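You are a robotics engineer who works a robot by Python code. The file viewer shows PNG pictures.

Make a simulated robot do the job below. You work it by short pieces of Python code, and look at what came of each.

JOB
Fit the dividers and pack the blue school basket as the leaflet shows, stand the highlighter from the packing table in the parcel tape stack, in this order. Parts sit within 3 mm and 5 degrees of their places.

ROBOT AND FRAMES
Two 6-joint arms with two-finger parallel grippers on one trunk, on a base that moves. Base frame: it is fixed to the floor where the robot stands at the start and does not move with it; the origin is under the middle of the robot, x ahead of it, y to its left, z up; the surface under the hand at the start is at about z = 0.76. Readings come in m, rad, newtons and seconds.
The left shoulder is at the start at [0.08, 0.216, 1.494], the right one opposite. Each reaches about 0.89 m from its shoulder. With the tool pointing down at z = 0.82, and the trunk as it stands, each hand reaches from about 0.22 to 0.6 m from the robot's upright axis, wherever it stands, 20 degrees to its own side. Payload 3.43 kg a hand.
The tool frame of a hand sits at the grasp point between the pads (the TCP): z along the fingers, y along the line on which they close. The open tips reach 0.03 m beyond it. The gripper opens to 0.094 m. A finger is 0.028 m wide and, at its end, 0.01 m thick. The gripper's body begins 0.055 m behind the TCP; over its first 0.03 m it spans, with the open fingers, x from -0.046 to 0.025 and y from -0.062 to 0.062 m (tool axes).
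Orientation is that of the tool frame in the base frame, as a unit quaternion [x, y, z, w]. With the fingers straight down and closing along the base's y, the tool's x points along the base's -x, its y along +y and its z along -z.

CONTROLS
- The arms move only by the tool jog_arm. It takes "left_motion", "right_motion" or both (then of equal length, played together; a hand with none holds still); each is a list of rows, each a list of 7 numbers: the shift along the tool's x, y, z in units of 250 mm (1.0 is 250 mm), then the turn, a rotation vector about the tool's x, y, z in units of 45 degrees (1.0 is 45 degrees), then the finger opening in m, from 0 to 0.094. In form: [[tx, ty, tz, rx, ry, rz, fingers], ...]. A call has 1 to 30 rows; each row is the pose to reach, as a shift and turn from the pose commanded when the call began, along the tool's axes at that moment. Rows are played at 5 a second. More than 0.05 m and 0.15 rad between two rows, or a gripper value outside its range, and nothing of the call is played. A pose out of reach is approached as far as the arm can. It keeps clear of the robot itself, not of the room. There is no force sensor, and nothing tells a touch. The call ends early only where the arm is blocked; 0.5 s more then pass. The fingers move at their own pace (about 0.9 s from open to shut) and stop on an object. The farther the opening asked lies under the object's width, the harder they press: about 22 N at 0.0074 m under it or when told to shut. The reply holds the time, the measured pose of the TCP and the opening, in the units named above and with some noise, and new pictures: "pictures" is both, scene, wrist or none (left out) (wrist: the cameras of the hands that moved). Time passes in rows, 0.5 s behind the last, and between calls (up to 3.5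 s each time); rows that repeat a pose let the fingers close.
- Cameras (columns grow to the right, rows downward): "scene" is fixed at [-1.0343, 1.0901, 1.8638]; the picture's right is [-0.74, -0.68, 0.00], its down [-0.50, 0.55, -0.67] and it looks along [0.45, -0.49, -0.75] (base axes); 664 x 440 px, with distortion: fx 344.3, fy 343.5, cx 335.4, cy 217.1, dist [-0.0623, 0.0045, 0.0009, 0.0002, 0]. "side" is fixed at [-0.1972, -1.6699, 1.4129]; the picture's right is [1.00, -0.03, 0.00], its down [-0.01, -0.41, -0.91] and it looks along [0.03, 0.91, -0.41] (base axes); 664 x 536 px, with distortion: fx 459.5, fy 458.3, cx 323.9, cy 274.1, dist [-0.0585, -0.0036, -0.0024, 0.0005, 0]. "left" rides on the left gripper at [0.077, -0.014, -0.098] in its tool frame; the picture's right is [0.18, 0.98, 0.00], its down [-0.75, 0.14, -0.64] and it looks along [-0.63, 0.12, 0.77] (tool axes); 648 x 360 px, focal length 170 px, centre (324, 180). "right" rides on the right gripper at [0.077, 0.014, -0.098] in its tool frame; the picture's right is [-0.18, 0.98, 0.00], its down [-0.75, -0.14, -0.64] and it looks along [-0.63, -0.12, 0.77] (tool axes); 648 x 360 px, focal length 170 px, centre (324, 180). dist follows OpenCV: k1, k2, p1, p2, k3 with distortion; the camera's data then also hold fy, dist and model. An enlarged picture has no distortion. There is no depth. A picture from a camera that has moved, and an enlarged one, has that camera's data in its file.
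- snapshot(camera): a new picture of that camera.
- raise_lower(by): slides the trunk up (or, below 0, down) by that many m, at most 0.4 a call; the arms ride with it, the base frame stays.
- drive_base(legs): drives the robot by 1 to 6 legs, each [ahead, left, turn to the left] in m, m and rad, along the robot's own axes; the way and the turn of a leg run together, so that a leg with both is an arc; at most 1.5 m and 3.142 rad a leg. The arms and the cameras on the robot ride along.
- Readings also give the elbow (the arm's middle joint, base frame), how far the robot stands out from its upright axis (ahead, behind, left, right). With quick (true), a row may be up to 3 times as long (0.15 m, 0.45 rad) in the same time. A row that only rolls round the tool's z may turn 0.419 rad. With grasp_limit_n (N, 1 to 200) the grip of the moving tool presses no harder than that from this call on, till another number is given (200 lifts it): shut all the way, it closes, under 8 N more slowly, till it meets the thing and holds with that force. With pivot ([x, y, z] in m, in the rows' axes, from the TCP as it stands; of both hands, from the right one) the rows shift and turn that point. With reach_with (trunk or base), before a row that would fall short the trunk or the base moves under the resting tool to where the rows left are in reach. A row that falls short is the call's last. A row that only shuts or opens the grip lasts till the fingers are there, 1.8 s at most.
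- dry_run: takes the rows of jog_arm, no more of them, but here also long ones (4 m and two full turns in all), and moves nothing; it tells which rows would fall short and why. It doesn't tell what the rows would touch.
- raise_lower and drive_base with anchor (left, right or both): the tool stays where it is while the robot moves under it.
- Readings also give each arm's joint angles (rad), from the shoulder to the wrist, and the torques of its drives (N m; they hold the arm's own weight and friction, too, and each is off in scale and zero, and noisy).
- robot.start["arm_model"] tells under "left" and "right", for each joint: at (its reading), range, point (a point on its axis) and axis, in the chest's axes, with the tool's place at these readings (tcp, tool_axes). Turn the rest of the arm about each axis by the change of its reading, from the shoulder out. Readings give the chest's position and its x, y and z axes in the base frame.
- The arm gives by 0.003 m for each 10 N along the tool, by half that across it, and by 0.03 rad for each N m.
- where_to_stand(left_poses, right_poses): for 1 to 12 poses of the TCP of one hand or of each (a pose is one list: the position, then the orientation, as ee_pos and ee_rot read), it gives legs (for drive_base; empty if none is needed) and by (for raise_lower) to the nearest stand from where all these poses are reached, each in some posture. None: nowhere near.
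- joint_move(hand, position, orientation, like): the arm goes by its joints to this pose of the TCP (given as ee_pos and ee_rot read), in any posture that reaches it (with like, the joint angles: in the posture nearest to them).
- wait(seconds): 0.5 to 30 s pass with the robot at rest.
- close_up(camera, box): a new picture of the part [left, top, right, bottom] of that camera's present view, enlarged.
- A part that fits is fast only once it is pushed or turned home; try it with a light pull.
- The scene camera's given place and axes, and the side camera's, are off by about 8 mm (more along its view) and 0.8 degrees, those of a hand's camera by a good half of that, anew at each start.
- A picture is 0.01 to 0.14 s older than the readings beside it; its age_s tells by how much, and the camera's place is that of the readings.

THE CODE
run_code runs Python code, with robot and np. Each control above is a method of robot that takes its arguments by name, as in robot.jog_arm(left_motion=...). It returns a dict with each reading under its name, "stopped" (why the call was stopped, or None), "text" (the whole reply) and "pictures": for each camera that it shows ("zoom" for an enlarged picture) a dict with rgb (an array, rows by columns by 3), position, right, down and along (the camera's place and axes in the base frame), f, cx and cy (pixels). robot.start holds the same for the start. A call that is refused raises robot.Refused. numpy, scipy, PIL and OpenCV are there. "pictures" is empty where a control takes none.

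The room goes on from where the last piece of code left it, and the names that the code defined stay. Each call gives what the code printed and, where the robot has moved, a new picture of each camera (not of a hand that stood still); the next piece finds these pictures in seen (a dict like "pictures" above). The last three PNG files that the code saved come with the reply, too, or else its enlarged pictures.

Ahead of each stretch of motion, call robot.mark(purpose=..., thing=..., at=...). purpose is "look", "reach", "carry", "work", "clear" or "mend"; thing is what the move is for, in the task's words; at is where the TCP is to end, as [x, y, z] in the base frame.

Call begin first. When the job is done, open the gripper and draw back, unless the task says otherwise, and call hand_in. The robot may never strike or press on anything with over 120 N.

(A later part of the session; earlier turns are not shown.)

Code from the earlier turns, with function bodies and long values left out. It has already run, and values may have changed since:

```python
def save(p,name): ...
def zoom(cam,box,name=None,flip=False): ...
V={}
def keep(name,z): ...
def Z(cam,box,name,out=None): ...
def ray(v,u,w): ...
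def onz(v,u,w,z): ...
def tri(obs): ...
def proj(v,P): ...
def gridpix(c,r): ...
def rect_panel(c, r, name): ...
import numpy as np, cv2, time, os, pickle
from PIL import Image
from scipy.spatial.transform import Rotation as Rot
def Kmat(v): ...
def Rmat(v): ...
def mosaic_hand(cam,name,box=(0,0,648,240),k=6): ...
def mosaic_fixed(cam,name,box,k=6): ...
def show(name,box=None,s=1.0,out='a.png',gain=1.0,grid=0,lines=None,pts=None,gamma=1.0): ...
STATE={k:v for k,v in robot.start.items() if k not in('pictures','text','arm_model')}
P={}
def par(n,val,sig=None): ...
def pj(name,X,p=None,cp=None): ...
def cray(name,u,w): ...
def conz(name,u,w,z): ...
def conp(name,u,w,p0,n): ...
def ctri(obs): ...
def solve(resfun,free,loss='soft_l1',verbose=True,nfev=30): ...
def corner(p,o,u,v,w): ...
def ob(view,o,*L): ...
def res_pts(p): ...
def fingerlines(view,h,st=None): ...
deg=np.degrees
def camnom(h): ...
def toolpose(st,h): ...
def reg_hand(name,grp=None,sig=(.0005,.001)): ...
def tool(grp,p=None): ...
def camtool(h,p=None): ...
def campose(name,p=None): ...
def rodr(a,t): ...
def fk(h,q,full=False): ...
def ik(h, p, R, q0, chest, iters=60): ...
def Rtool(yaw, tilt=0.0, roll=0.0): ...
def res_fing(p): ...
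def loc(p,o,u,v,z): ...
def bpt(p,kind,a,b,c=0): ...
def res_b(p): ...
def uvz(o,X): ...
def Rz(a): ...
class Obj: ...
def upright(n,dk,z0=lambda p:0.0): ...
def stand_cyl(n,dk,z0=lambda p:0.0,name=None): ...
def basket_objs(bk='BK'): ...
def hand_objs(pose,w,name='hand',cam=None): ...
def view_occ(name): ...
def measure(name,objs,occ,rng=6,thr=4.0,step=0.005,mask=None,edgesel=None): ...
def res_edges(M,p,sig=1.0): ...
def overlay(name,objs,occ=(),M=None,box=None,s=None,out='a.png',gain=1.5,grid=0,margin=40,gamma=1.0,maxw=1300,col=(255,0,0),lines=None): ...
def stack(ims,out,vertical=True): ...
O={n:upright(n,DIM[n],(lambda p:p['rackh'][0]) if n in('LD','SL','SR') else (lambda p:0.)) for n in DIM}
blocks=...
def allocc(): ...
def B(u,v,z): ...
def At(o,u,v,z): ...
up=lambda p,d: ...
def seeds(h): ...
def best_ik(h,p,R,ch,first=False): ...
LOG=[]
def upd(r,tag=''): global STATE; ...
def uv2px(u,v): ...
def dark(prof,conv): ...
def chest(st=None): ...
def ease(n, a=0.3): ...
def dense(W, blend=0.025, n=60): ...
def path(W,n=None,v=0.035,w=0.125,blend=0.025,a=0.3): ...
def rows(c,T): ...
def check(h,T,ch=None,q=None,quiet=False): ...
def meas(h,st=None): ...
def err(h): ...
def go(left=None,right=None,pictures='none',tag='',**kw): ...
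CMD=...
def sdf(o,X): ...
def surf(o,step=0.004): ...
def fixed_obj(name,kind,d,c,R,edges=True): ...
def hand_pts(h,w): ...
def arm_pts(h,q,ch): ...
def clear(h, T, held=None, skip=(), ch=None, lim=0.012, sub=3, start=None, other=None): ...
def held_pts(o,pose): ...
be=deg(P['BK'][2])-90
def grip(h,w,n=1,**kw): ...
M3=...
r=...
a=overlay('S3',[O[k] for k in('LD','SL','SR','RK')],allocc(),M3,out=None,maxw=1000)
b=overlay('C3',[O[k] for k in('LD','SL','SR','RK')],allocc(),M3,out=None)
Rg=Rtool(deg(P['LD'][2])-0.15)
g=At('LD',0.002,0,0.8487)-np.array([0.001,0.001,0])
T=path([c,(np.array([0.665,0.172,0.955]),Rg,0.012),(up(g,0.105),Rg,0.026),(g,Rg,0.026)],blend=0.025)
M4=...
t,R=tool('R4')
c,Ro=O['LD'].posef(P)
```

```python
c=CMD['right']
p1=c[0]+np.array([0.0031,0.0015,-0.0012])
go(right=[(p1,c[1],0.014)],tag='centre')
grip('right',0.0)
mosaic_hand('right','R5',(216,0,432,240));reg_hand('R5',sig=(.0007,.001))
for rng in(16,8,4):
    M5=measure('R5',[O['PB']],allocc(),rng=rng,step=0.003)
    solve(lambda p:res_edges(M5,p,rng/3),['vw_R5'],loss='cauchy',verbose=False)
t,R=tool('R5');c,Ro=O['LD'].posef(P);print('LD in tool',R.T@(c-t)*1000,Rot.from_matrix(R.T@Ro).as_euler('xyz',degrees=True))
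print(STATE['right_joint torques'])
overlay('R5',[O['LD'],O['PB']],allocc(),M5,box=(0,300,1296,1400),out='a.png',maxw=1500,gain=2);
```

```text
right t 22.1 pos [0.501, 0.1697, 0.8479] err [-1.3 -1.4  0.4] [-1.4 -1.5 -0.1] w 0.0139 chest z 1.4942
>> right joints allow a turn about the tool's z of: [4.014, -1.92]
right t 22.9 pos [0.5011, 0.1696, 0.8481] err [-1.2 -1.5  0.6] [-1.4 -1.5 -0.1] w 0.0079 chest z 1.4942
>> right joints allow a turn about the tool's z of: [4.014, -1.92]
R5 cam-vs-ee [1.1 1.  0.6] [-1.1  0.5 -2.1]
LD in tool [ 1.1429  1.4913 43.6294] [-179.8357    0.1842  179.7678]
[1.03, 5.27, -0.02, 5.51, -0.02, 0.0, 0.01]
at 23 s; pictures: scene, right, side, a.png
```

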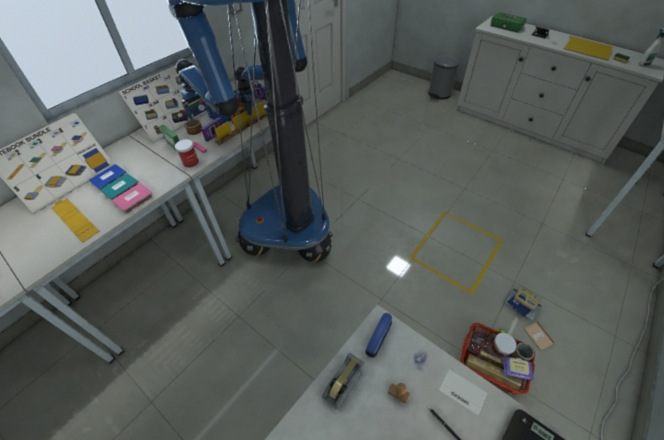

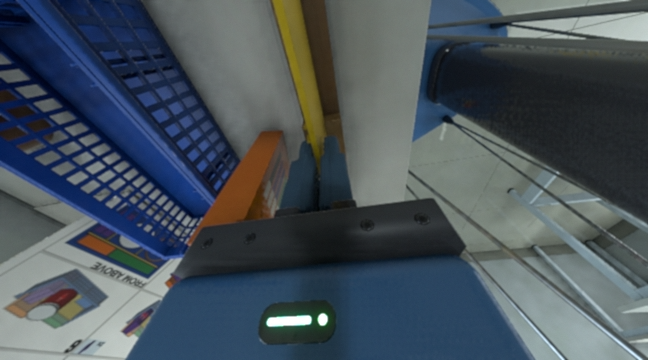

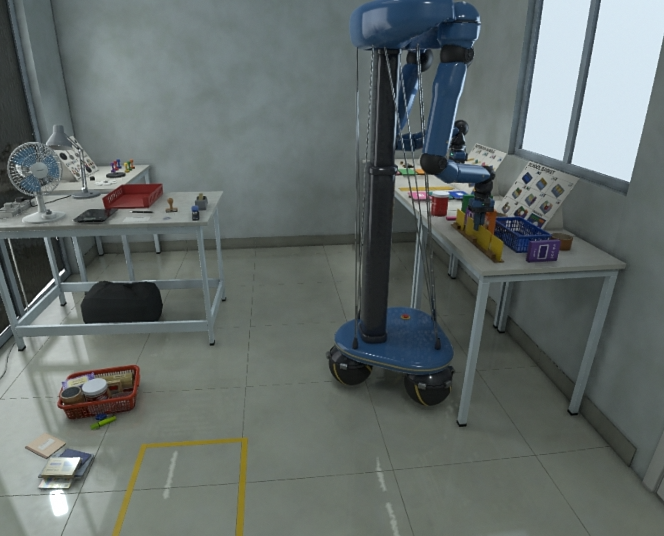

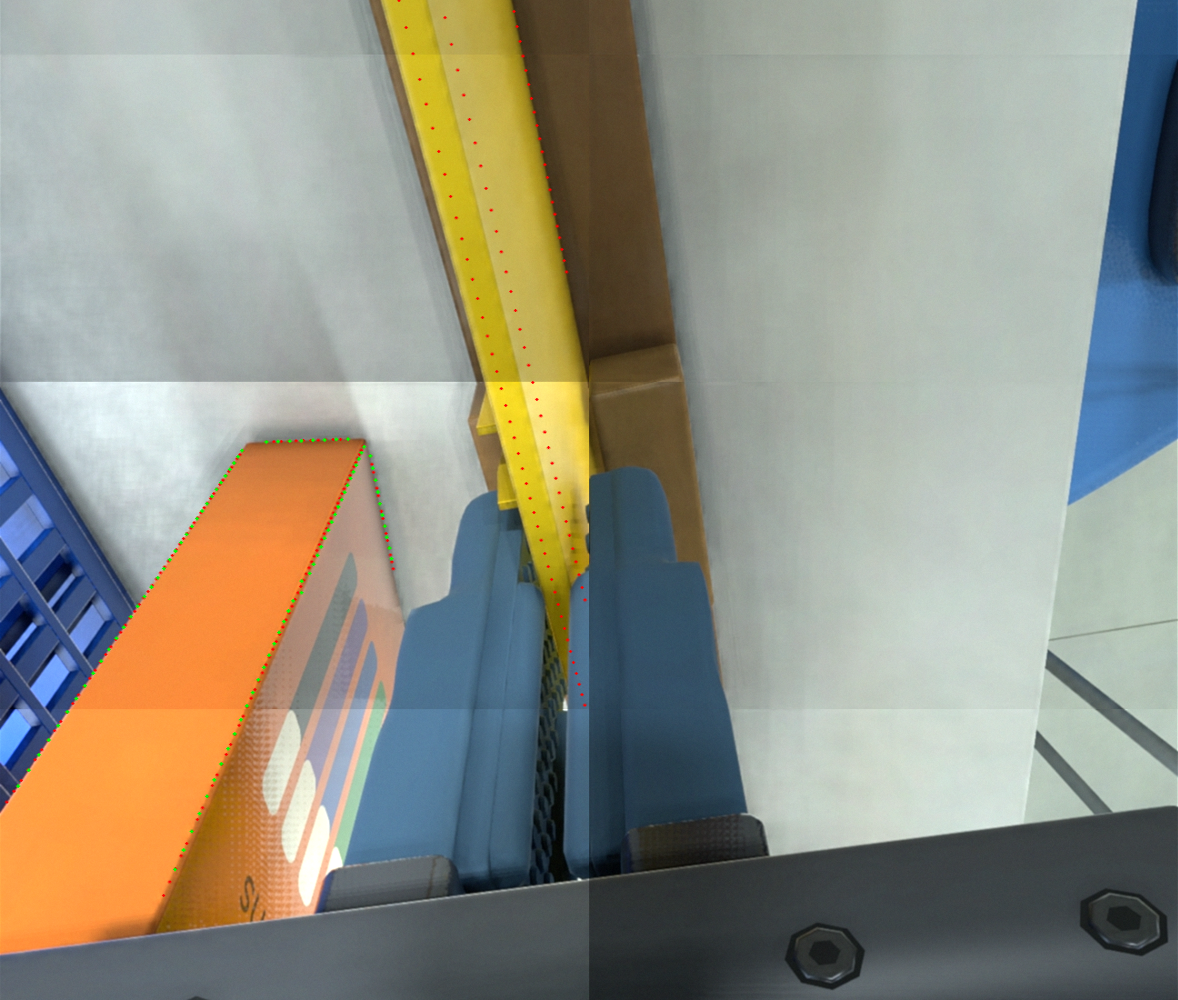

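```python
def pose6(n,c,R,sig=None):
    par(n,np.zeros(6),sig); c=np.array(c,float); R=np.array(R,float)
    return lambda p:(c+p[n][:3],Rot.from_rotvec(p[n][3:]).as_matrix()@R)
LDx=Obj('LD','box',lambda p:p['dLD'],pose6('x6',*O['LD'].posef(P),sig=[.003,.0003,.0003,.001,.03,.01]))
for rng in(24,12,5):
    M=measure('R5',[LDx],[LDx]+blocks,rng=rng,step=0.003)
    solve(lambda p:res_edges(M,p,rng/3),['x6'],loss='cauchy',verbose=rng==5)
t,R=tool('R5');c,Ro=LDx.posef(P)
for z in(0.04,0.015,-0.04): print('LD mid-plane in tool',R.T@(c+Ro@[0,0,z]-t)*1000)
a=overlay('R5',[LDx],[LDx],M,box=(450,700,850,1300),s=2,out=None,gain=2.2,gamma=.8)
b=show('R4',(450,700,850,1300),s=2,out=None,gain=2.2,gamma=.8)
stack([a,b],'a.png',False)
z=zoom('side',[465,190,495,230],'b.png')
```

```text
x6 [1.0, -0.0, 0.3, -0.1, 15.0, -5.5] +- [0.1, 0.3, 0.3, 1.0, 0.9, 1.1]
LD mid-plane in tool [ 1.3892 -0.2407  3.3871]
LD mid-plane in tool [ 1.2828  0.2048 28.3829]
LD mid-plane in tool [ 1.0487  1.1851 83.3737]
at 23 s; pictures: a.png, b.png
```

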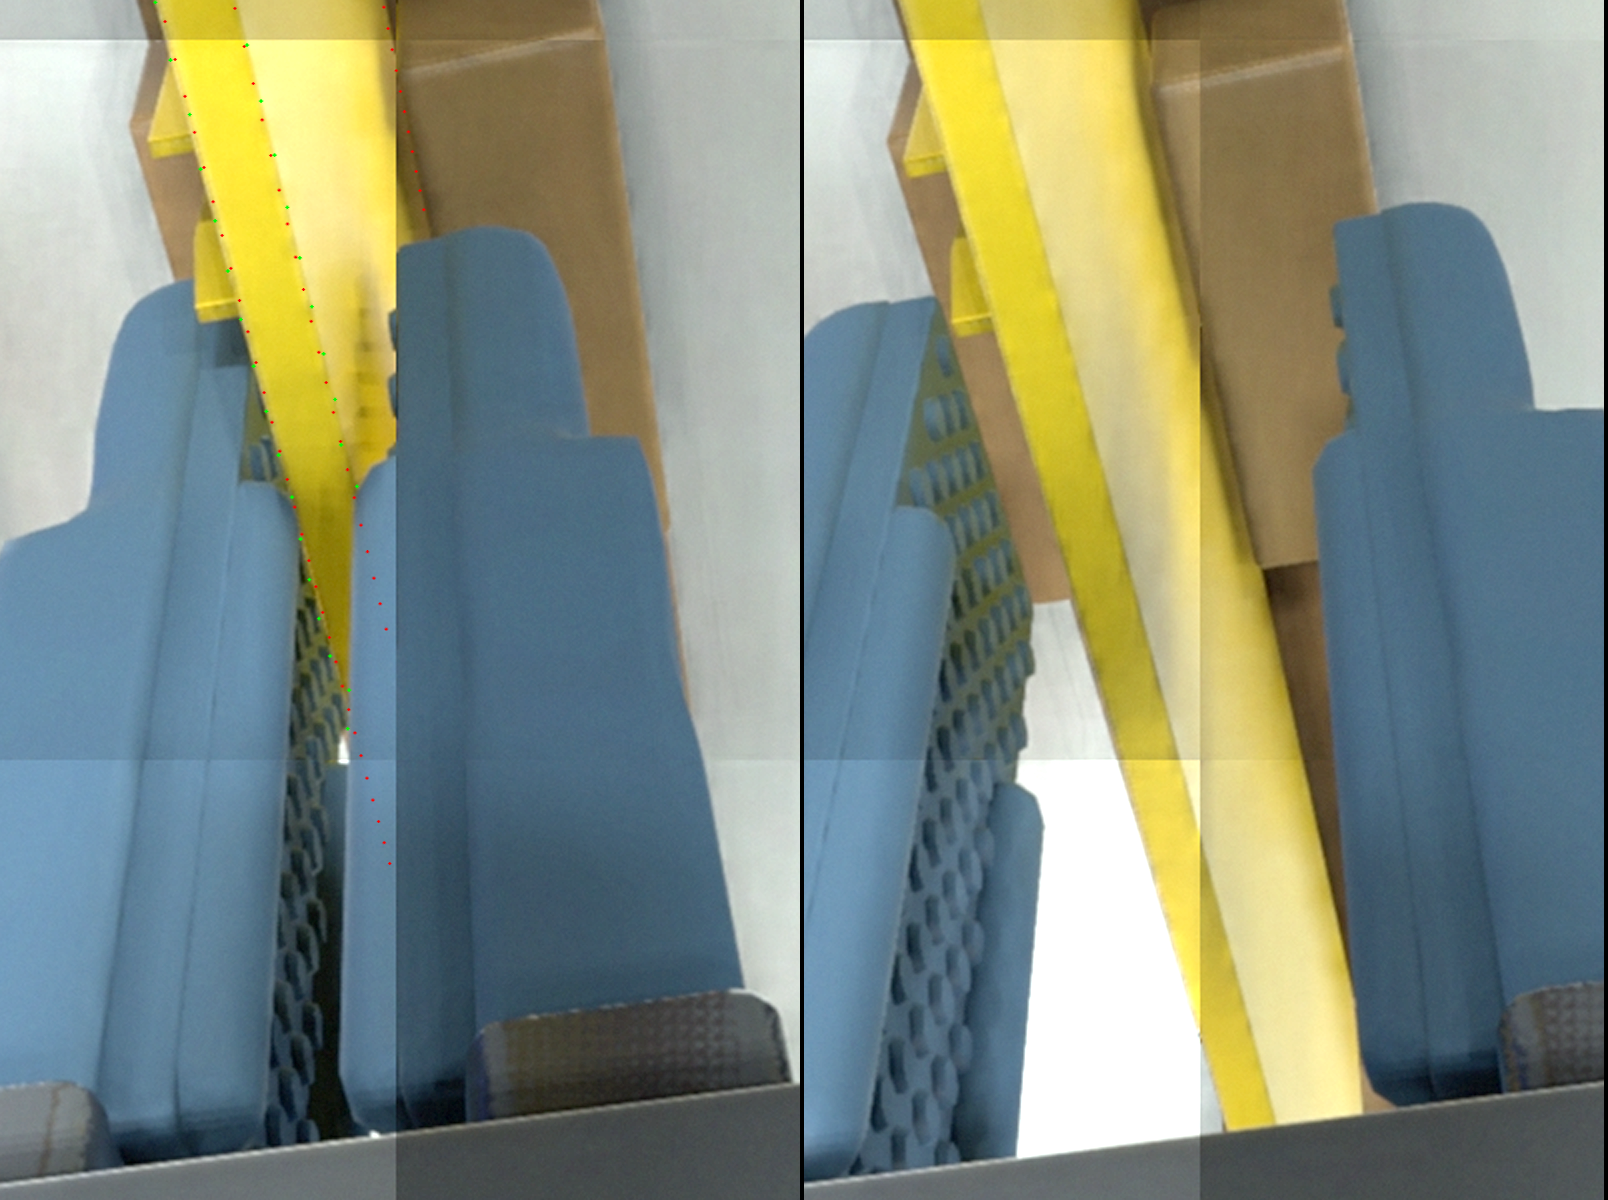

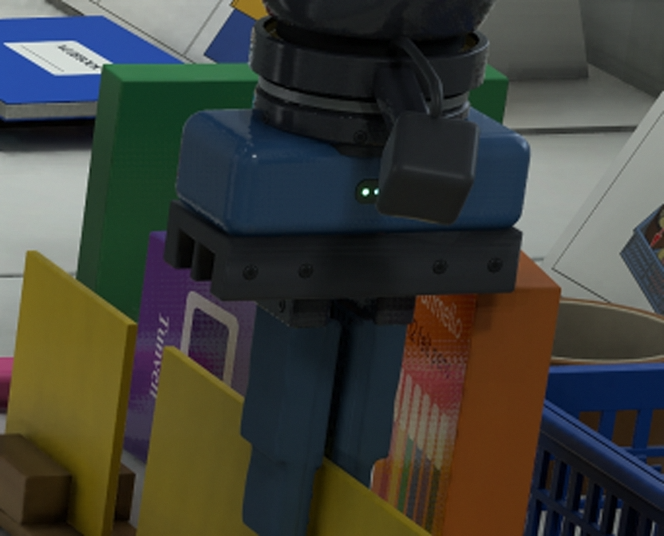

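```python
c=CMD['right']
robot.mark(purpose='carry',thing='long divider',at=B(0.001,P['gv'][0],0.847).tolist())
p1=c[0]+np.array([-0.0007,0,0.024])
T=path([c,(p1,c[1],0.0)],n=6)
go(right=T,tag='LD lift')
print(STATE['right_joint torques'])
mosaic_fixed('side','S6',(450,195,520,270))
show('S6',out='a.png',gain=1.6,s=2,grid=100);
```

```text
right t 24.4 pos [0.5025, 0.1718, 0.8709] err [ 0.9  0.7 -0.6] [ 0.1 -2.8 -0.1] w 0.008 chest z 1.4942
>> right joints allow a turn about the tool's z of: [4.014, -1.92]
[1.16, 5.0, -0.32, 5.72, 0.03, -0.11, 0.03]
at 24 s; pictures: scene, right, side, a.png
```

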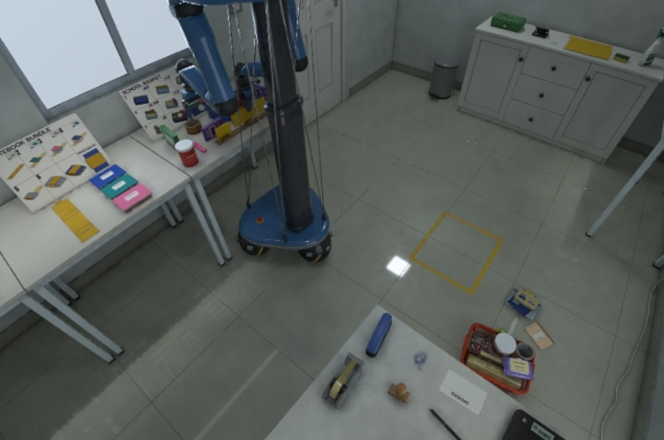

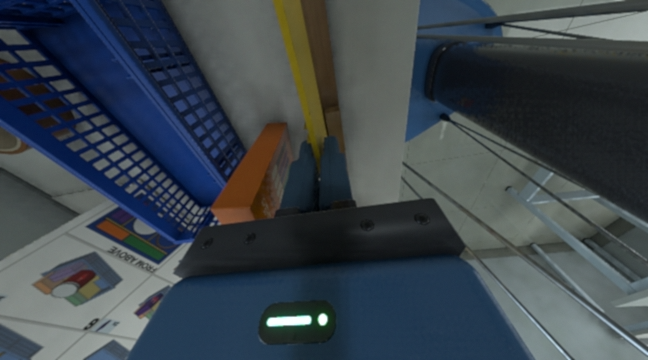

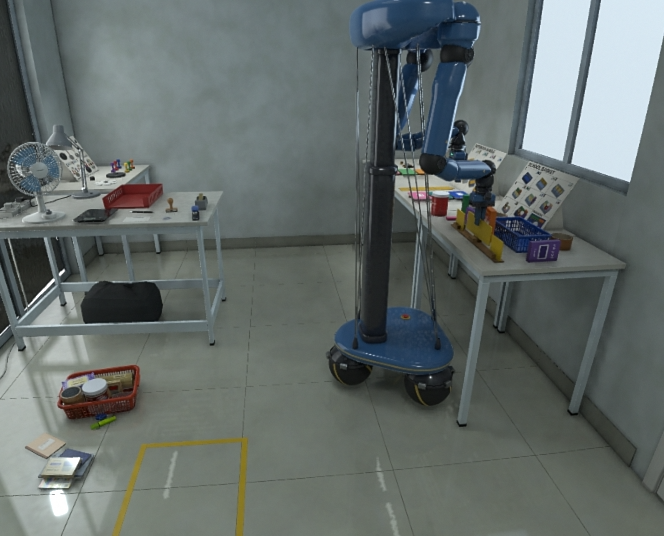

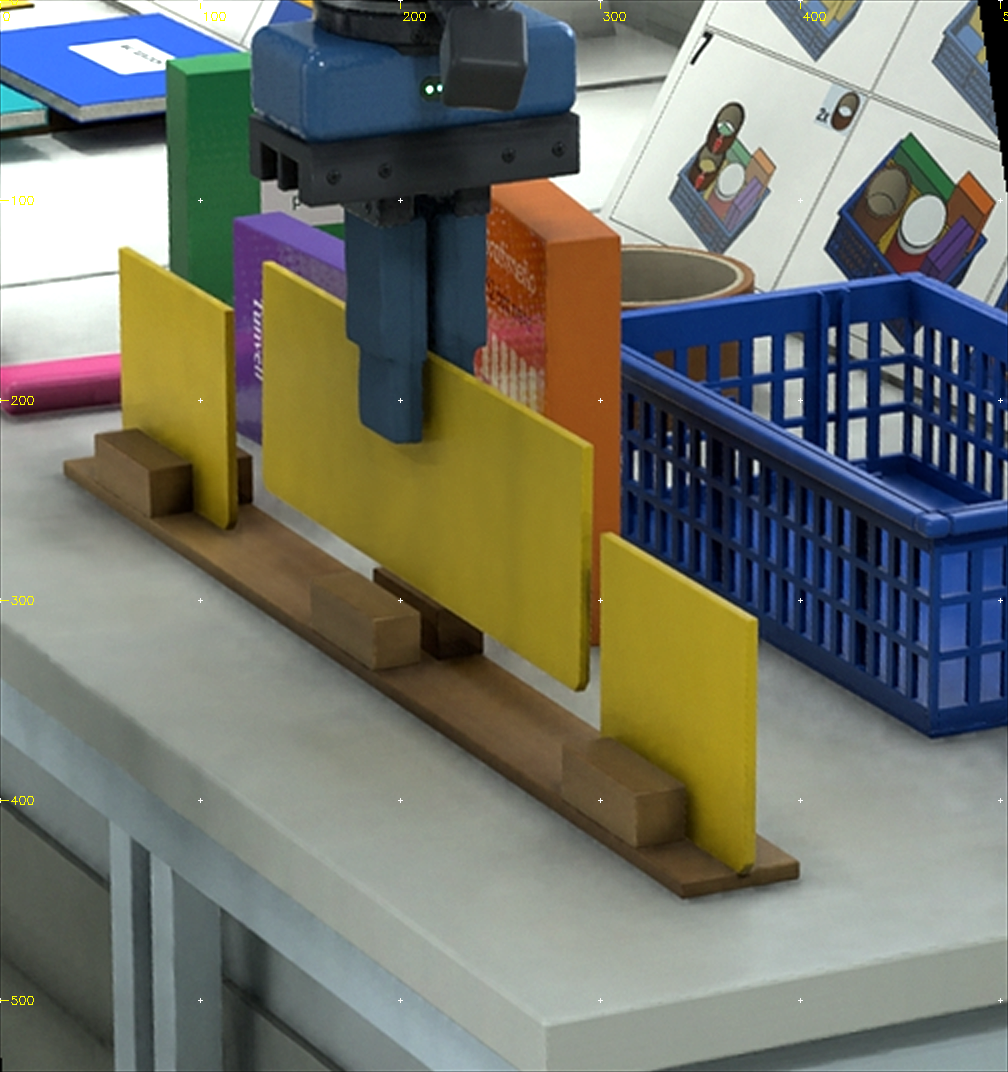

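```python
lib7=r'''
class Wire(Obj):
    def __init__(s,name,segf): s.name=name;s.segf=segf;s.kind='wire';s.edges=True;s.posef=lambda p:(np.zeros(3),np.eye(3))
    def world(s,p,code):
        S=np.array(s.segf(p));i=code[:,0].astype(int);t=code[:,1:2];return S[i,0]*(1-t)+S[i,1]*t
    def samples(s,cam,step=0.005):
        C=[];T=[];E=[]
        for i,(a,b) in enumerate(s.segf(P)):
            L=np.linalg.norm(b-a);m=min(0.45,0.004/L)
            for t in np.linspace(m,1-m,max(2,int(L/step))): C.append([i,t,0,0]);T.append((b-a)/L);E.append(i)
        return np.array(C),np.array(T),np.array(E)
    def blocks(s,X,cam,m=0): return np.zeros(len(X),bool)
def bk_segs(p):
    S=[]
    for k in('it','ob'):
        c=[bpt(p,k,a,b) for a,b in((1,1),(1,-1),(-1,-1),(-1,1))]
        S+=[(c[i],c[(i+1)%4]) for i in range(4)]
    return S
BKW=Wire('BKW',bk_segs)
NV=[10]
def look(h,box=(108,0,540,240),ref=None,extra_occ=(),k=6,fit=True):
    NV[0]+=1;n=h[0].upper()+str(NV[0]);mosaic_hand(h,n,box,k);reg_hand(n,sig=(.0008,.0012))
    if fit: regview(n,ref,extra_occ)
    return n
def regview(n,ref=None,extra_occ=()):
    ref=[o for o in O.values() if o.name!='HL']+[BKW] if ref is None else ref;h=V[n]['cam']
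    for rng in(12,6,4):
        M=measure(n,ref,allocc()+list(extra_occ),rng=rng,step=0.005)
        sd=solve(lambda p:res_edges(M,p,max(rng/3,1.5)),['vw_'+n],loss='cauchy',verbose=False)
    V[n]['M']=M;t,R=tool(n);r=res_edges(M,P)
    print(n,'pts',len(r),'med px %.2f'%np.median(np.abs(r)),'vw',(P['vw_'+n]*1000).round(1),'sd',(sd['vw_'+n]*1000).round(1),'\n   tool-cmd',((t-CMD[h][0])*1000).round(1),(Rot.from_matrix(R@CMD[h][1].T).as_rotvec()*1000).round(1))
def lookf(cam='side',box=None):
    NV[0]+=1;n={'side':'S','scene':'C'}[cam]+str(NV[0]);mosaic_fixed(cam,n,box or {'side':(470,175,575,268),'scene':(175,75,280,150)}[cam]);return n
def fit6(name,kind,dk,c,R,vs,sig=(.003,.003,.003,.02,.02,.02),rngs=(14,7,4),occ=None,step=0.003,edgesel=None,key='x6'):
    # sig in the object's own axes
    R=np.array(R,float);c=np.array(c,float);par(key,np.zeros(6),sig)
    pf=lambda p:(c+R@p[key][:3],R@Rot.from_rotvec(p[key][3:]).as_matrix())
    o=Obj(name,kind,lambda p:p[dk],pf);occ=allocc() if occ is None else occ
    for rng in rngs:
        M=sum([measure(v,[o],occ,rng=rng if V[v]['cam'] in('left','right') else max(3,rng//2),step=step,edgesel=edgesel) for v in vs],[])
        sd=solve(lambda p:res_edges(M,p,max(rng/3,1.2)),[key],loss='cauchy',verbose=False)
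    print(name,[(m[0],len(m[2]),round(float(np.median(np.abs(res_edges([m],P)))),2)) for m in M],'shift',(P[key]*1000).round(1),'sd',(sd[key]*1000).round(1))
    cc,RR=pf(P);return Obj(name,kind,lambda p:p[dk],lambda p:(cc,RR)),M
def inbk(o,pt=(0,0,0)):
    c,R=o.posef(P);X=c+R@np.array(pt,float);return uvz('BK',X)*1000
def angbk(o,Rref=np.eye(3)):
    c,R=o.posef(P);return deg(Rot.from_matrix(Rz(P['BK'][2]).T@R@Rref.T).as_rotvec()).round(2)
'''
open('lib7.py','w').write(lib7); exec(lib7)
LD0=O.pop('LD')
n=look('right',(216,0,432,240))
t,R=tool(n)
t5,R5=tool('R5');c5,Ro5=LDx.posef(P)
cg,Rg_=R5.T@(c5-t5),R5.T@Ro5
o,M=fit6('LD','box','dLD',t+R@cg,R@Rg_,[n,'S6'],sig=(.001,.002,.002,.02,.02,.01))
c,Ro=o.posef(P);print('in tool',R.T@(c-t)*1000,'top',R.T@(c+Ro@[0,0,.04]-t)*1000,Rot.from_matrix(R.T@Ro).as_euler('xyz',degrees=True))
HP=held_pts(o,(t,R));GR=(R.T@(c-t),R.T@Ro)
c=CMD['right'];Rp=Rtool(be-90)
hov=B(0.0012,P['gv'][0],0.9245)
W=[c,(np.r_[c[0][:2],1.000],c[1],0.0),(np.array([0.61,0.171,1.000]),Rtool(4.6),0.0),(up(hov,0.055),Rp,0.0),(hov,Rp,0.0)]
T=path(W,blend=0.022,a=0.2,v=0.028,w=0.11)
clear('right',T,held=HP)
```

```text
R11 cam-vs-ee [-0.6 -0.8  0.5] [-3.  -1.  -1.8]
R11 pts 87 med px 0.56 vw [ 0.4 -0.8 -0.4 -0.7 -1.  -0.7] sd [0.1 0.2 0.2 0.9 0.7 1.1] 
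   tool-cmd [ 1.  -0.5 -0.7] [-2.1 -4.3 -1.8]
LD [('R11', 94, 0.52), ('S6', 257, 0.17)] shift [-0.6  0.3  1.4  2.1 -0.1  2.4] sd [0.2 0.  0.1 0.5 1.3 0.7]
in tool [ 1.8541  0.7655 42.0172] top [ 2.0276 -0.0317  2.0255] [-178.8582    0.2498  179.9447]
right 35 rows; joint margin 0.08 ik err 0.0000 max step 0.12 end [-13  13  80   0 -93 103]
   {('held', 'blk'): (10.9, 0.3), ('held', 'PB'): (7.9, 25.3), ('held', 'we'): (7.6, 35.0), ('held', 're'): (7.6, 35.0)}
at 24 s; pictures: 219_zoom.png, 220_zoom.png, 221_zoom.png
```

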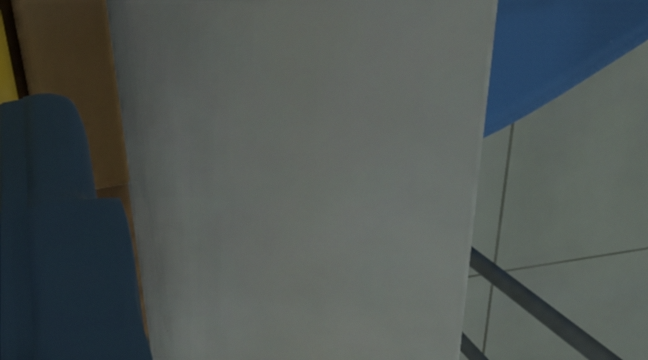

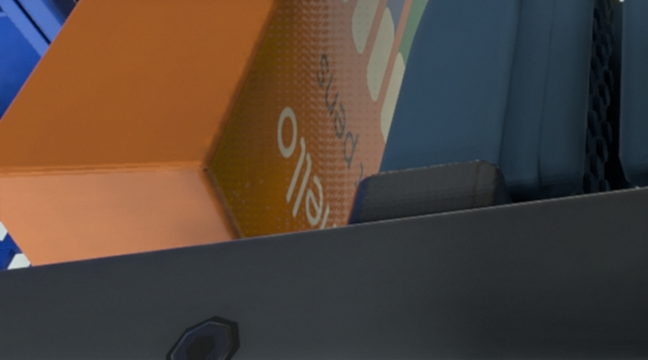

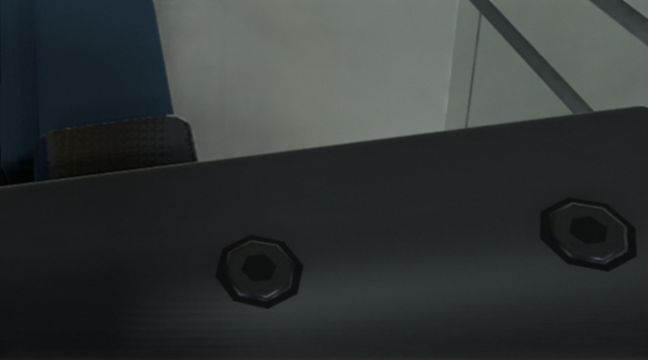

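```python
def toolfor(c,R,gr):
    Rt=R@gr[1].T; return np.array(c)-Rt@gr[0],Rt
def noimg(): Image.fromarray(np.zeros((8,8,3),np.uint8)).save('none.png')
Rtar=Rz(P['BK'][2]+np.pi)
ZF=P['tz'][0]+0.003
hov,Rp=toolfor(B(0,P['gv'][0],0.8344+0.007+0.04),Rtar,GR)
c=CMD['right']
W=[c,(np.r_[c[0][:2],1.000],c[1],0.0),(np.array([0.61,0.171,1.000]),Rtool(4.6),0.0),(up(hov,0.07),Rp,0.0),(hov,Rp,0.0)]
T=path(W,blend=0.022,a=0.2,v=0.028,w=0.11)
clear('right',T,held=HP)
go(right=T,tag='LD carry')
n=look('right');s=lookf('side')
t,R=tool(n)
o,M=fit6('LD','box','dLD',t+R@GR[0],R@GR[1],[n,s],sig=(.002,.002,.002,.02,.02,.01))
for u in(-1,1): print('bottom end',inbk(o,(u*.1212,0,-.04)).round(1),'top',inbk(o,(u*.1212,0,.04)).round(1))
overlay(n,[o,BKW],allocc(),M+V[n]['M'],box=(400,0,2300,1400),out='a.png');overlay(s,[o,BKW],allocc(),M,out='b.png');
```

```text
right 35 rows; joint margin 0.08 ik err 0.0000 max step 0.12 end [-12  14  79   0 -94 103]
   {('held', 'blk'): (10.9, 0.3), ('held', 'we'): (7.1, 35.0), ('held', 're'): (7.1, 35.0)}
right t 32.4 pos [0.7169, 0.1738, 0.9233] err [-0.8 -0.4 -0.1] [ 2.2 -0.2  7.2] w 0.008 chest z 1.4942
>> right joints allow a turn about the tool's z of: [1.222, -4.712]
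R12 cam-vs-ee [-0.6 -0.1  0.8] [-0.1  1.3 -2.8]
R12 pts 355 med px 0.42 vw [ 0.4 -0.4  0.3 -2.3 -2.2 -0.6] sd [0.1 0.1 0.  0.6 0.4 0.2] 
   tool-cmd [-0.7 -0.8  0.6] [-0.2 -1.8  5.2]
LD [('R12', 92, 0.27), ('S13', 270, 0.45)] shift [ 0.2 -0.1 -0.6  0.9  3.9  1.3] sd [0.3 0.  0.1 0.5 1.1 0.6]
bottom end [120.4 -31.7  82.1] top [120.1 -31.5 162.1]
bottom end [-122.   -33.3   81.2] top [-122.3  -33.1  161.2]
at 32 s; pictures: scene, right, side, a.png, b.png
```

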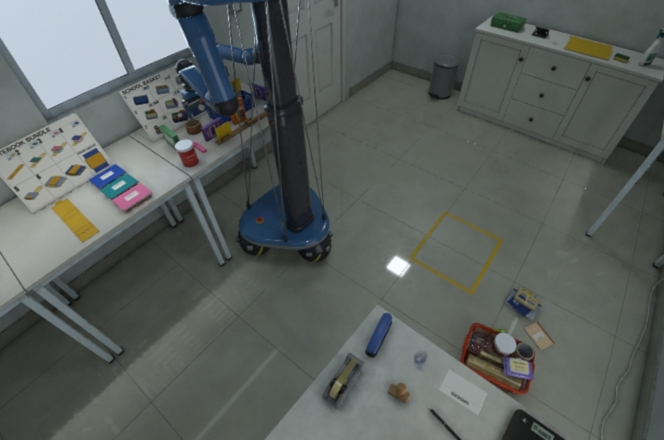

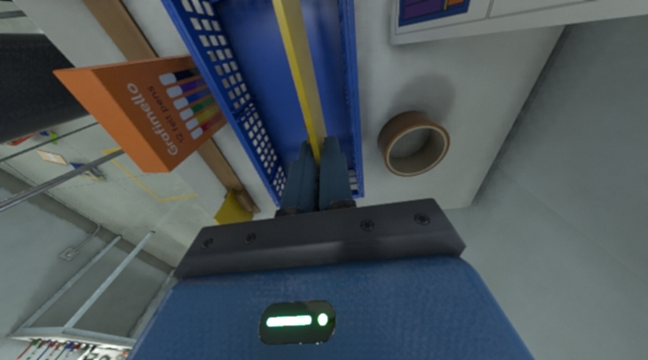

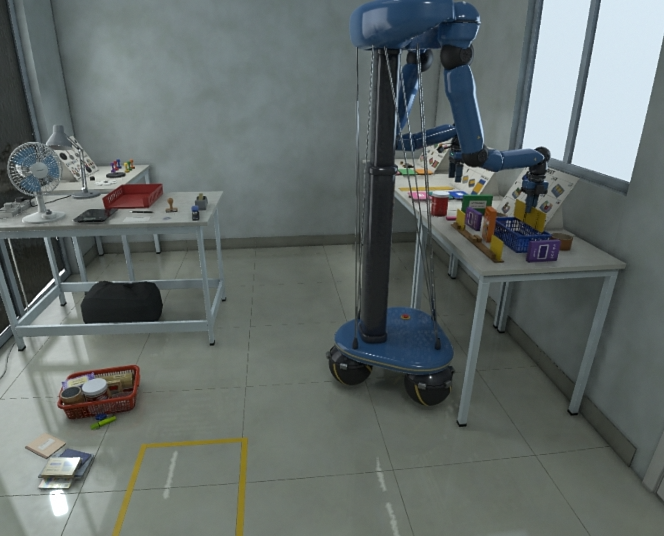

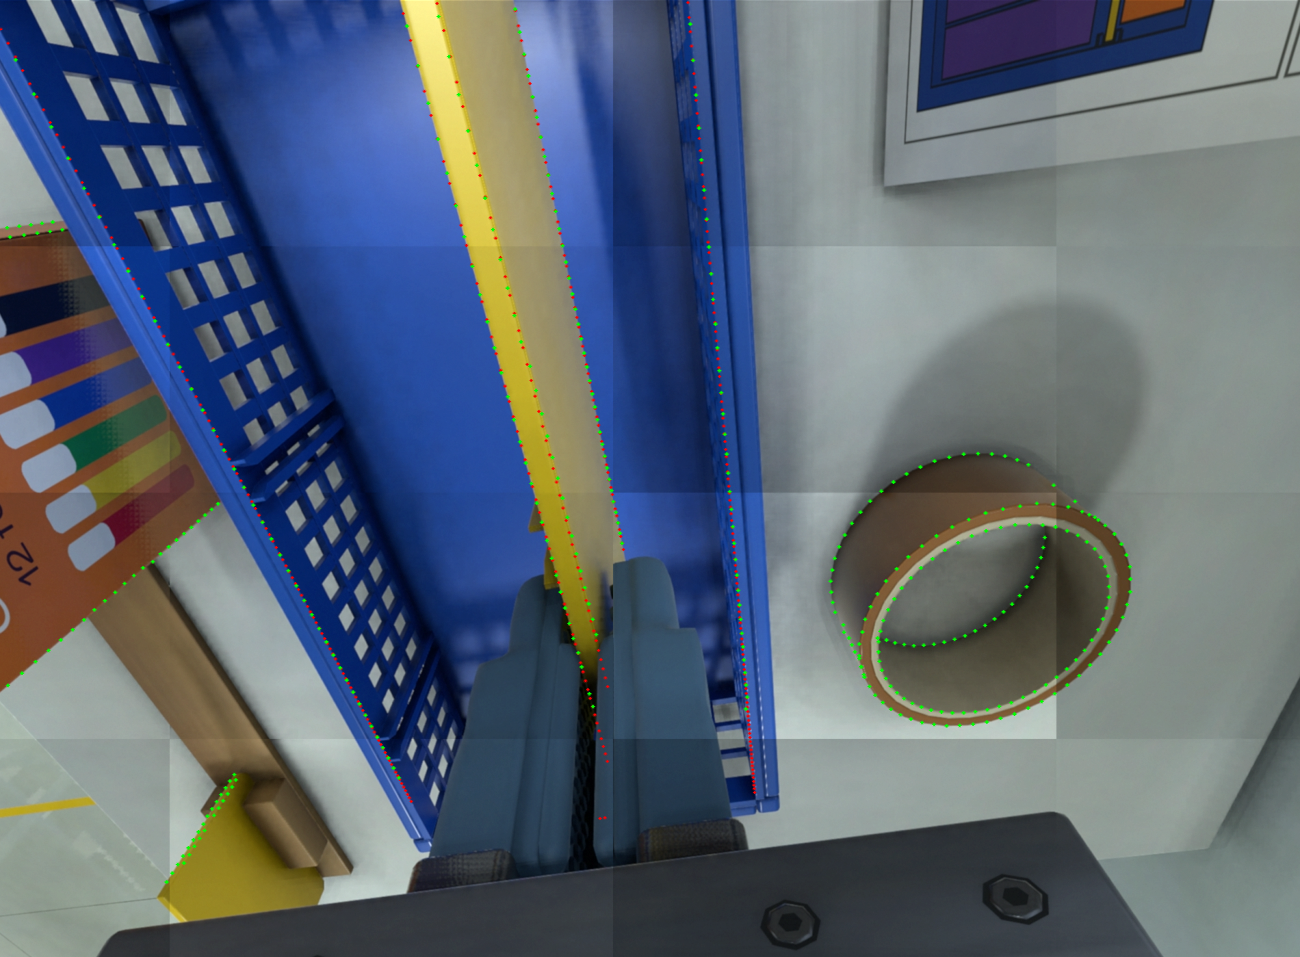

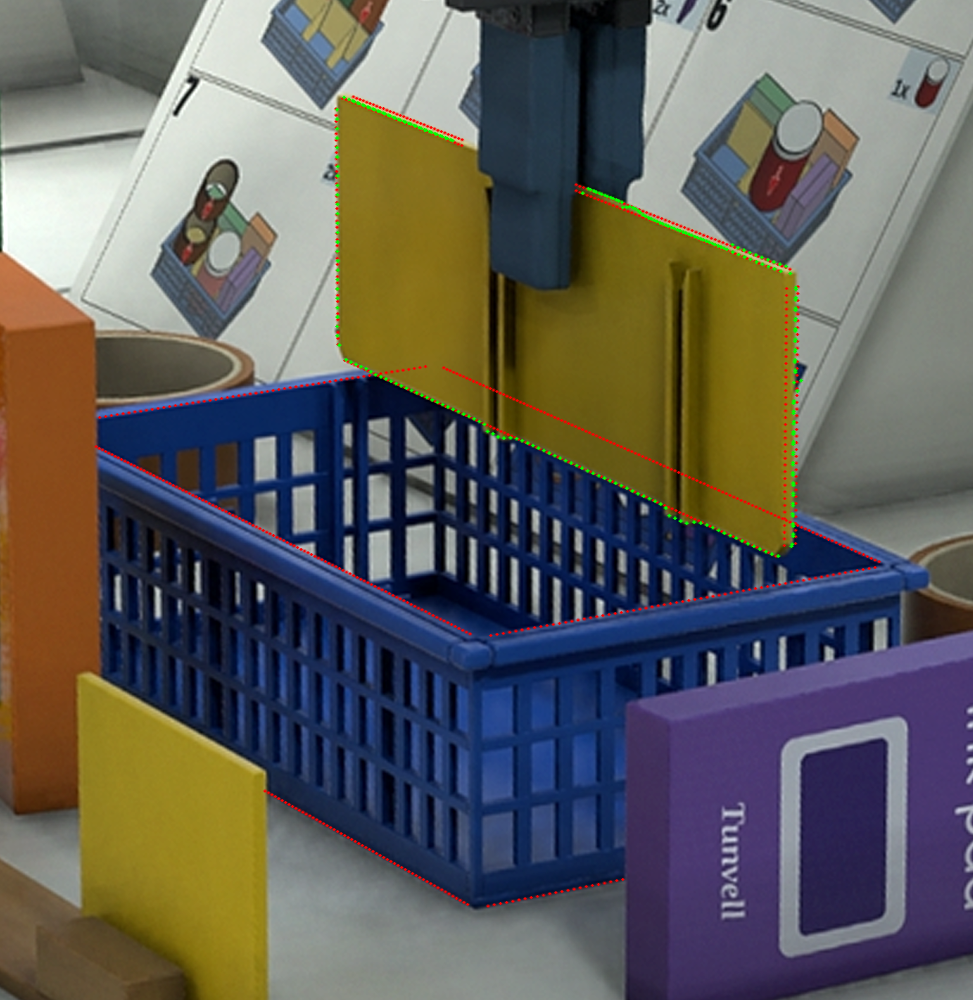

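```python
def correct(h,o,c_t,R_t,rot=1.0):
    # command that takes the measured object o to (c_t,R_t), applied as a delta on the present command
    c,R=o.posef(P);dR=Rot.from_rotvec(Rot.from_matrix(R_t@R.T).as_rotvec()*rot).as_matrix();p,Rc,w=CMD[h]
    return (np.array(c_t)+dR@(p-c),dR@Rc,w)
c0=o.posef(P)[0]
w1=correct('right',o,B(0,P['gv'][0],c0[2]-0.003),Rtar)
print((w1[0]-CMD['right'][0])*1000,Rot.from_matrix(w1[1]@CMD['right'][1].T).as_rotvec()*1000)
T=[w1]+path([w1,(up(w1[0],-0.03),w1[1],0.0)],n=5,a=0.5)
go(right=T,tag='LD enter');print(STATE['right_joint torques'])
n=look('right');s=lookf('side')
t,R=tool(n)
o,M=fit6('LD','box','dLD',t+R@GR[0],R@GR[1],[n,s],sig=(.002,.002,.002,.02,.02,.01))
for u in(-1,1): print('bottom end',inbk(o,(u*.1212,0,-.04)).round(1),'top',inbk(o,(u*.1212,0,.04)).round(1))
overlay(s,[o,BKW],allocc()+[o],M,out='b.png');
```

```text
[ 0.776   1.149  -2.9986] [-3.8137  2.301  -6.5585]
right t 34.1 pos [0.7173, 0.1752, 0.8914] err [-1.1 -0.1  1. ] [ 6.  -5.3  2.5] w 0.008 chest z 1.4942
>> right joints allow a turn about the tool's z of: [1.222, -4.712]
[1.58, 16.13, -0.41, 5.89, 0.18, 0.05, -0.03]
R14 cam-vs-ee [-0.6  1.2 -1.1] [-0.3  3.7  0.4]
R14 pts 311 med px 0.42 vw [ 0.3 -0.2  0.4 -2.5 -1.4  0.7] sd [0.1 0.1 0.  0.6 0.4 0.2] 
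   tool-cmd [-1.1  0.3  0.9] [ 3.3 -4.9  3.3]
LD [('R14', 93, 0.36), ('S15', 234, 0.62)] shift [ 0.9 -0.1 -0.3  0.2  0.7  1.5] sd [0.3 0.  0.1 0.5 1.3 0.7]
bottom end [121.7 -33.3  49.2] top [121.7 -33.1 129.2]
bottom end [-120.7  -32.9   49.2] top [-120.7  -32.6  129.2]
at 34 s; pictures: scene, right, side, b.png
```

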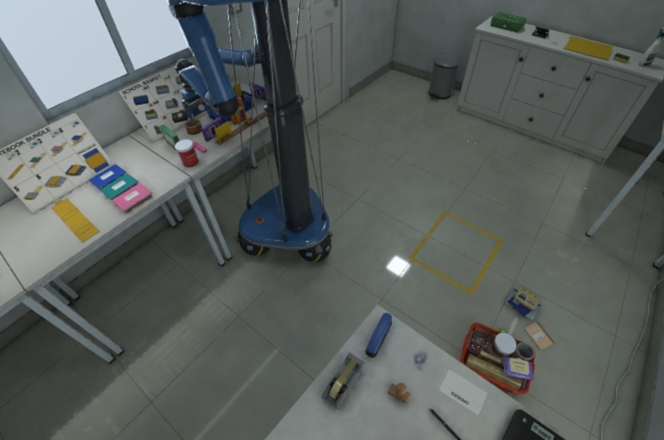

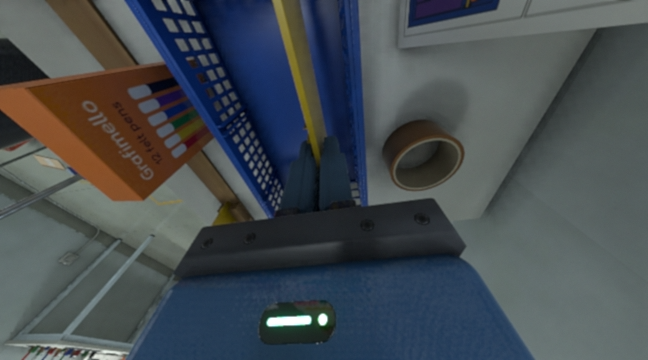

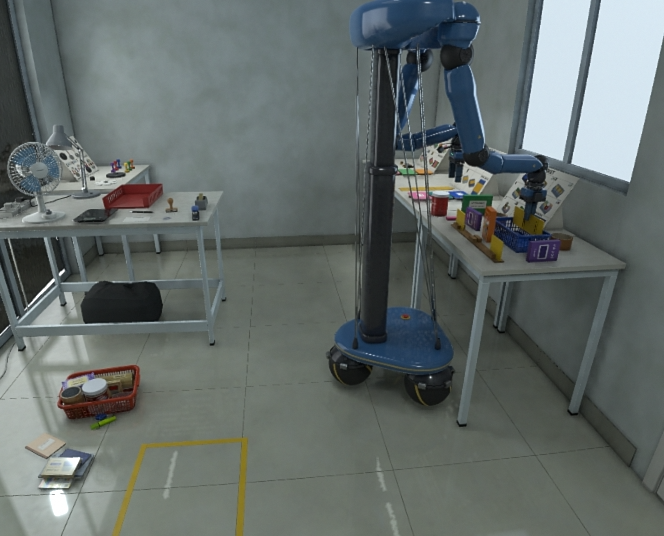

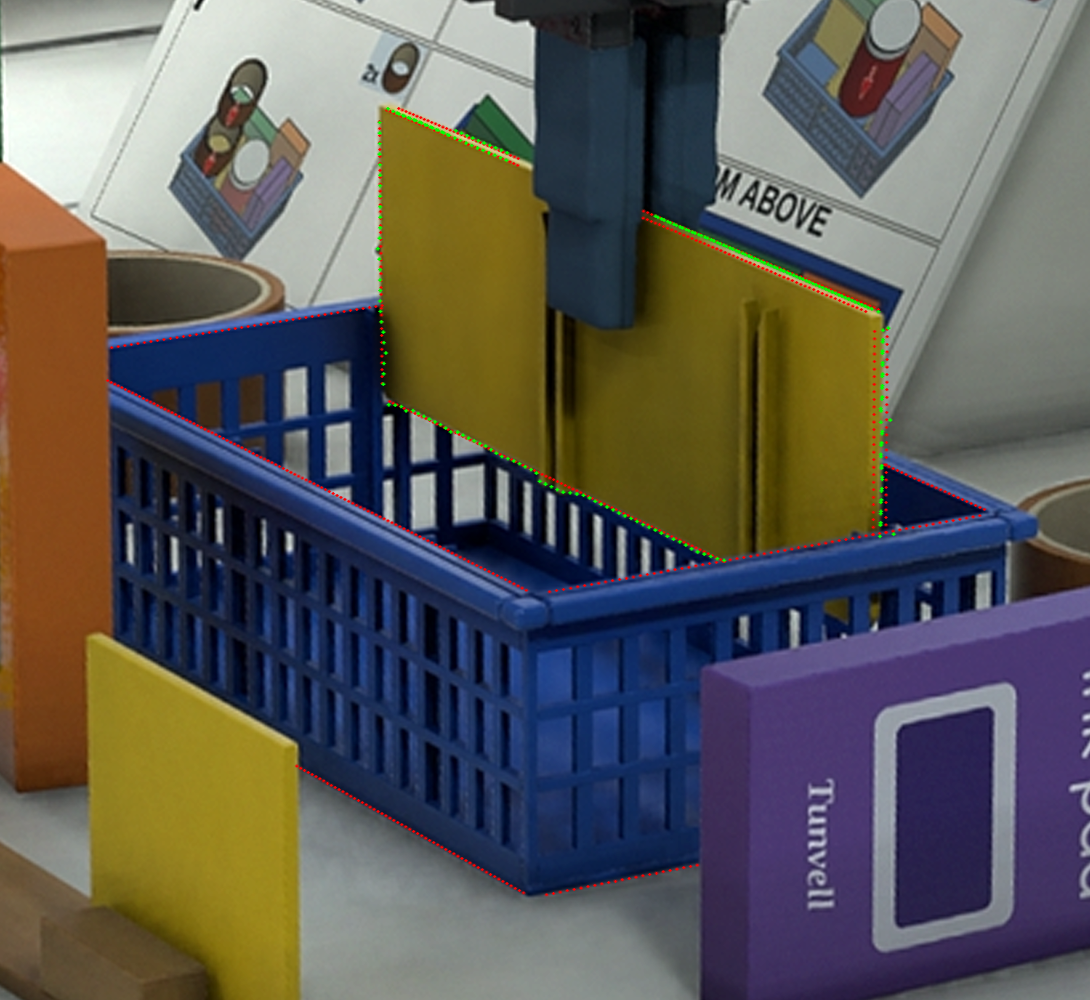

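```python
c=CMD['right']
robot.mark(purpose='work',thing='long divider',at=up(c[0],-0.0475).tolist())
T=path([c,(up(c[0],-0.0505),c[1],0.0)],n=8,a=0.5)
go(right=T,tag='LD press');print(STATE['right_joint torques'])
def fitLD(k=None):
    n=look('right');s=lookf('side')
    t,R=tool(n)
    o,M=fit6('LD','box','dLD',t+R@GR[0],R@GR[1],[n,s],sig=(.002,.002,.003,.02,.02,.01))
    for u in(-1,1): print('bottom end',inbk(o,(u*.1212,0,-.04)).round(1),'top',inbk(o,(u*.1212,0,.04)).round(1))
    c,Ro=o.posef(P);print('in tool',R.T@(c-t)*1000)
    overlay(s,[o,BKW],allocc()+[o],M,out='b.png');return o,n,s
o,n,s=fitLD();Spress=s
```

```text
right t 35.9 pos [0.7185, 0.1748, 0.8452] err [ 0.1 -0.5  5.3] [ 4.7 -6.8  2.5] w 0.008 chest z 1.4942
>> right joints allow a turn about the tool's z of: [1.222, -4.712]
[-0.08, 11.6, -0.13, 3.07, 0.41, 0.07, 0.08]
R16 cam-vs-ee [-0.6  0.2  1. ] [-0.2 -1.3  0. ]
R16 pts 185 med px 0.47 vw [-0.2 -0.2 -0.7 -0.3 -1.9  3. ] sd [0.  0.  0.  0.7 0.4 0.2] 
   tool-cmd [-0.4 -0.7  5. ] [ 4.3 -9.3  5.5]
LD [('R16', 95, 0.42), ('S17', 136, 1.3)] shift [ 1.  -0.1  0.8 -5.7  4.6 -0.1] sd [0.4 0.  0.1 0.6 1.8 0.7]
bottom end [120.8 -33.9   4.5] top [120.4 -33.8  84.5]
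bottom end [-121.6  -33.7    3.4] top [-122.   -33.5   83.4]
in tool [ 0.8187  0.6413 41.168 ]
at 36 s; pictures: scene, right, side, b.png
```

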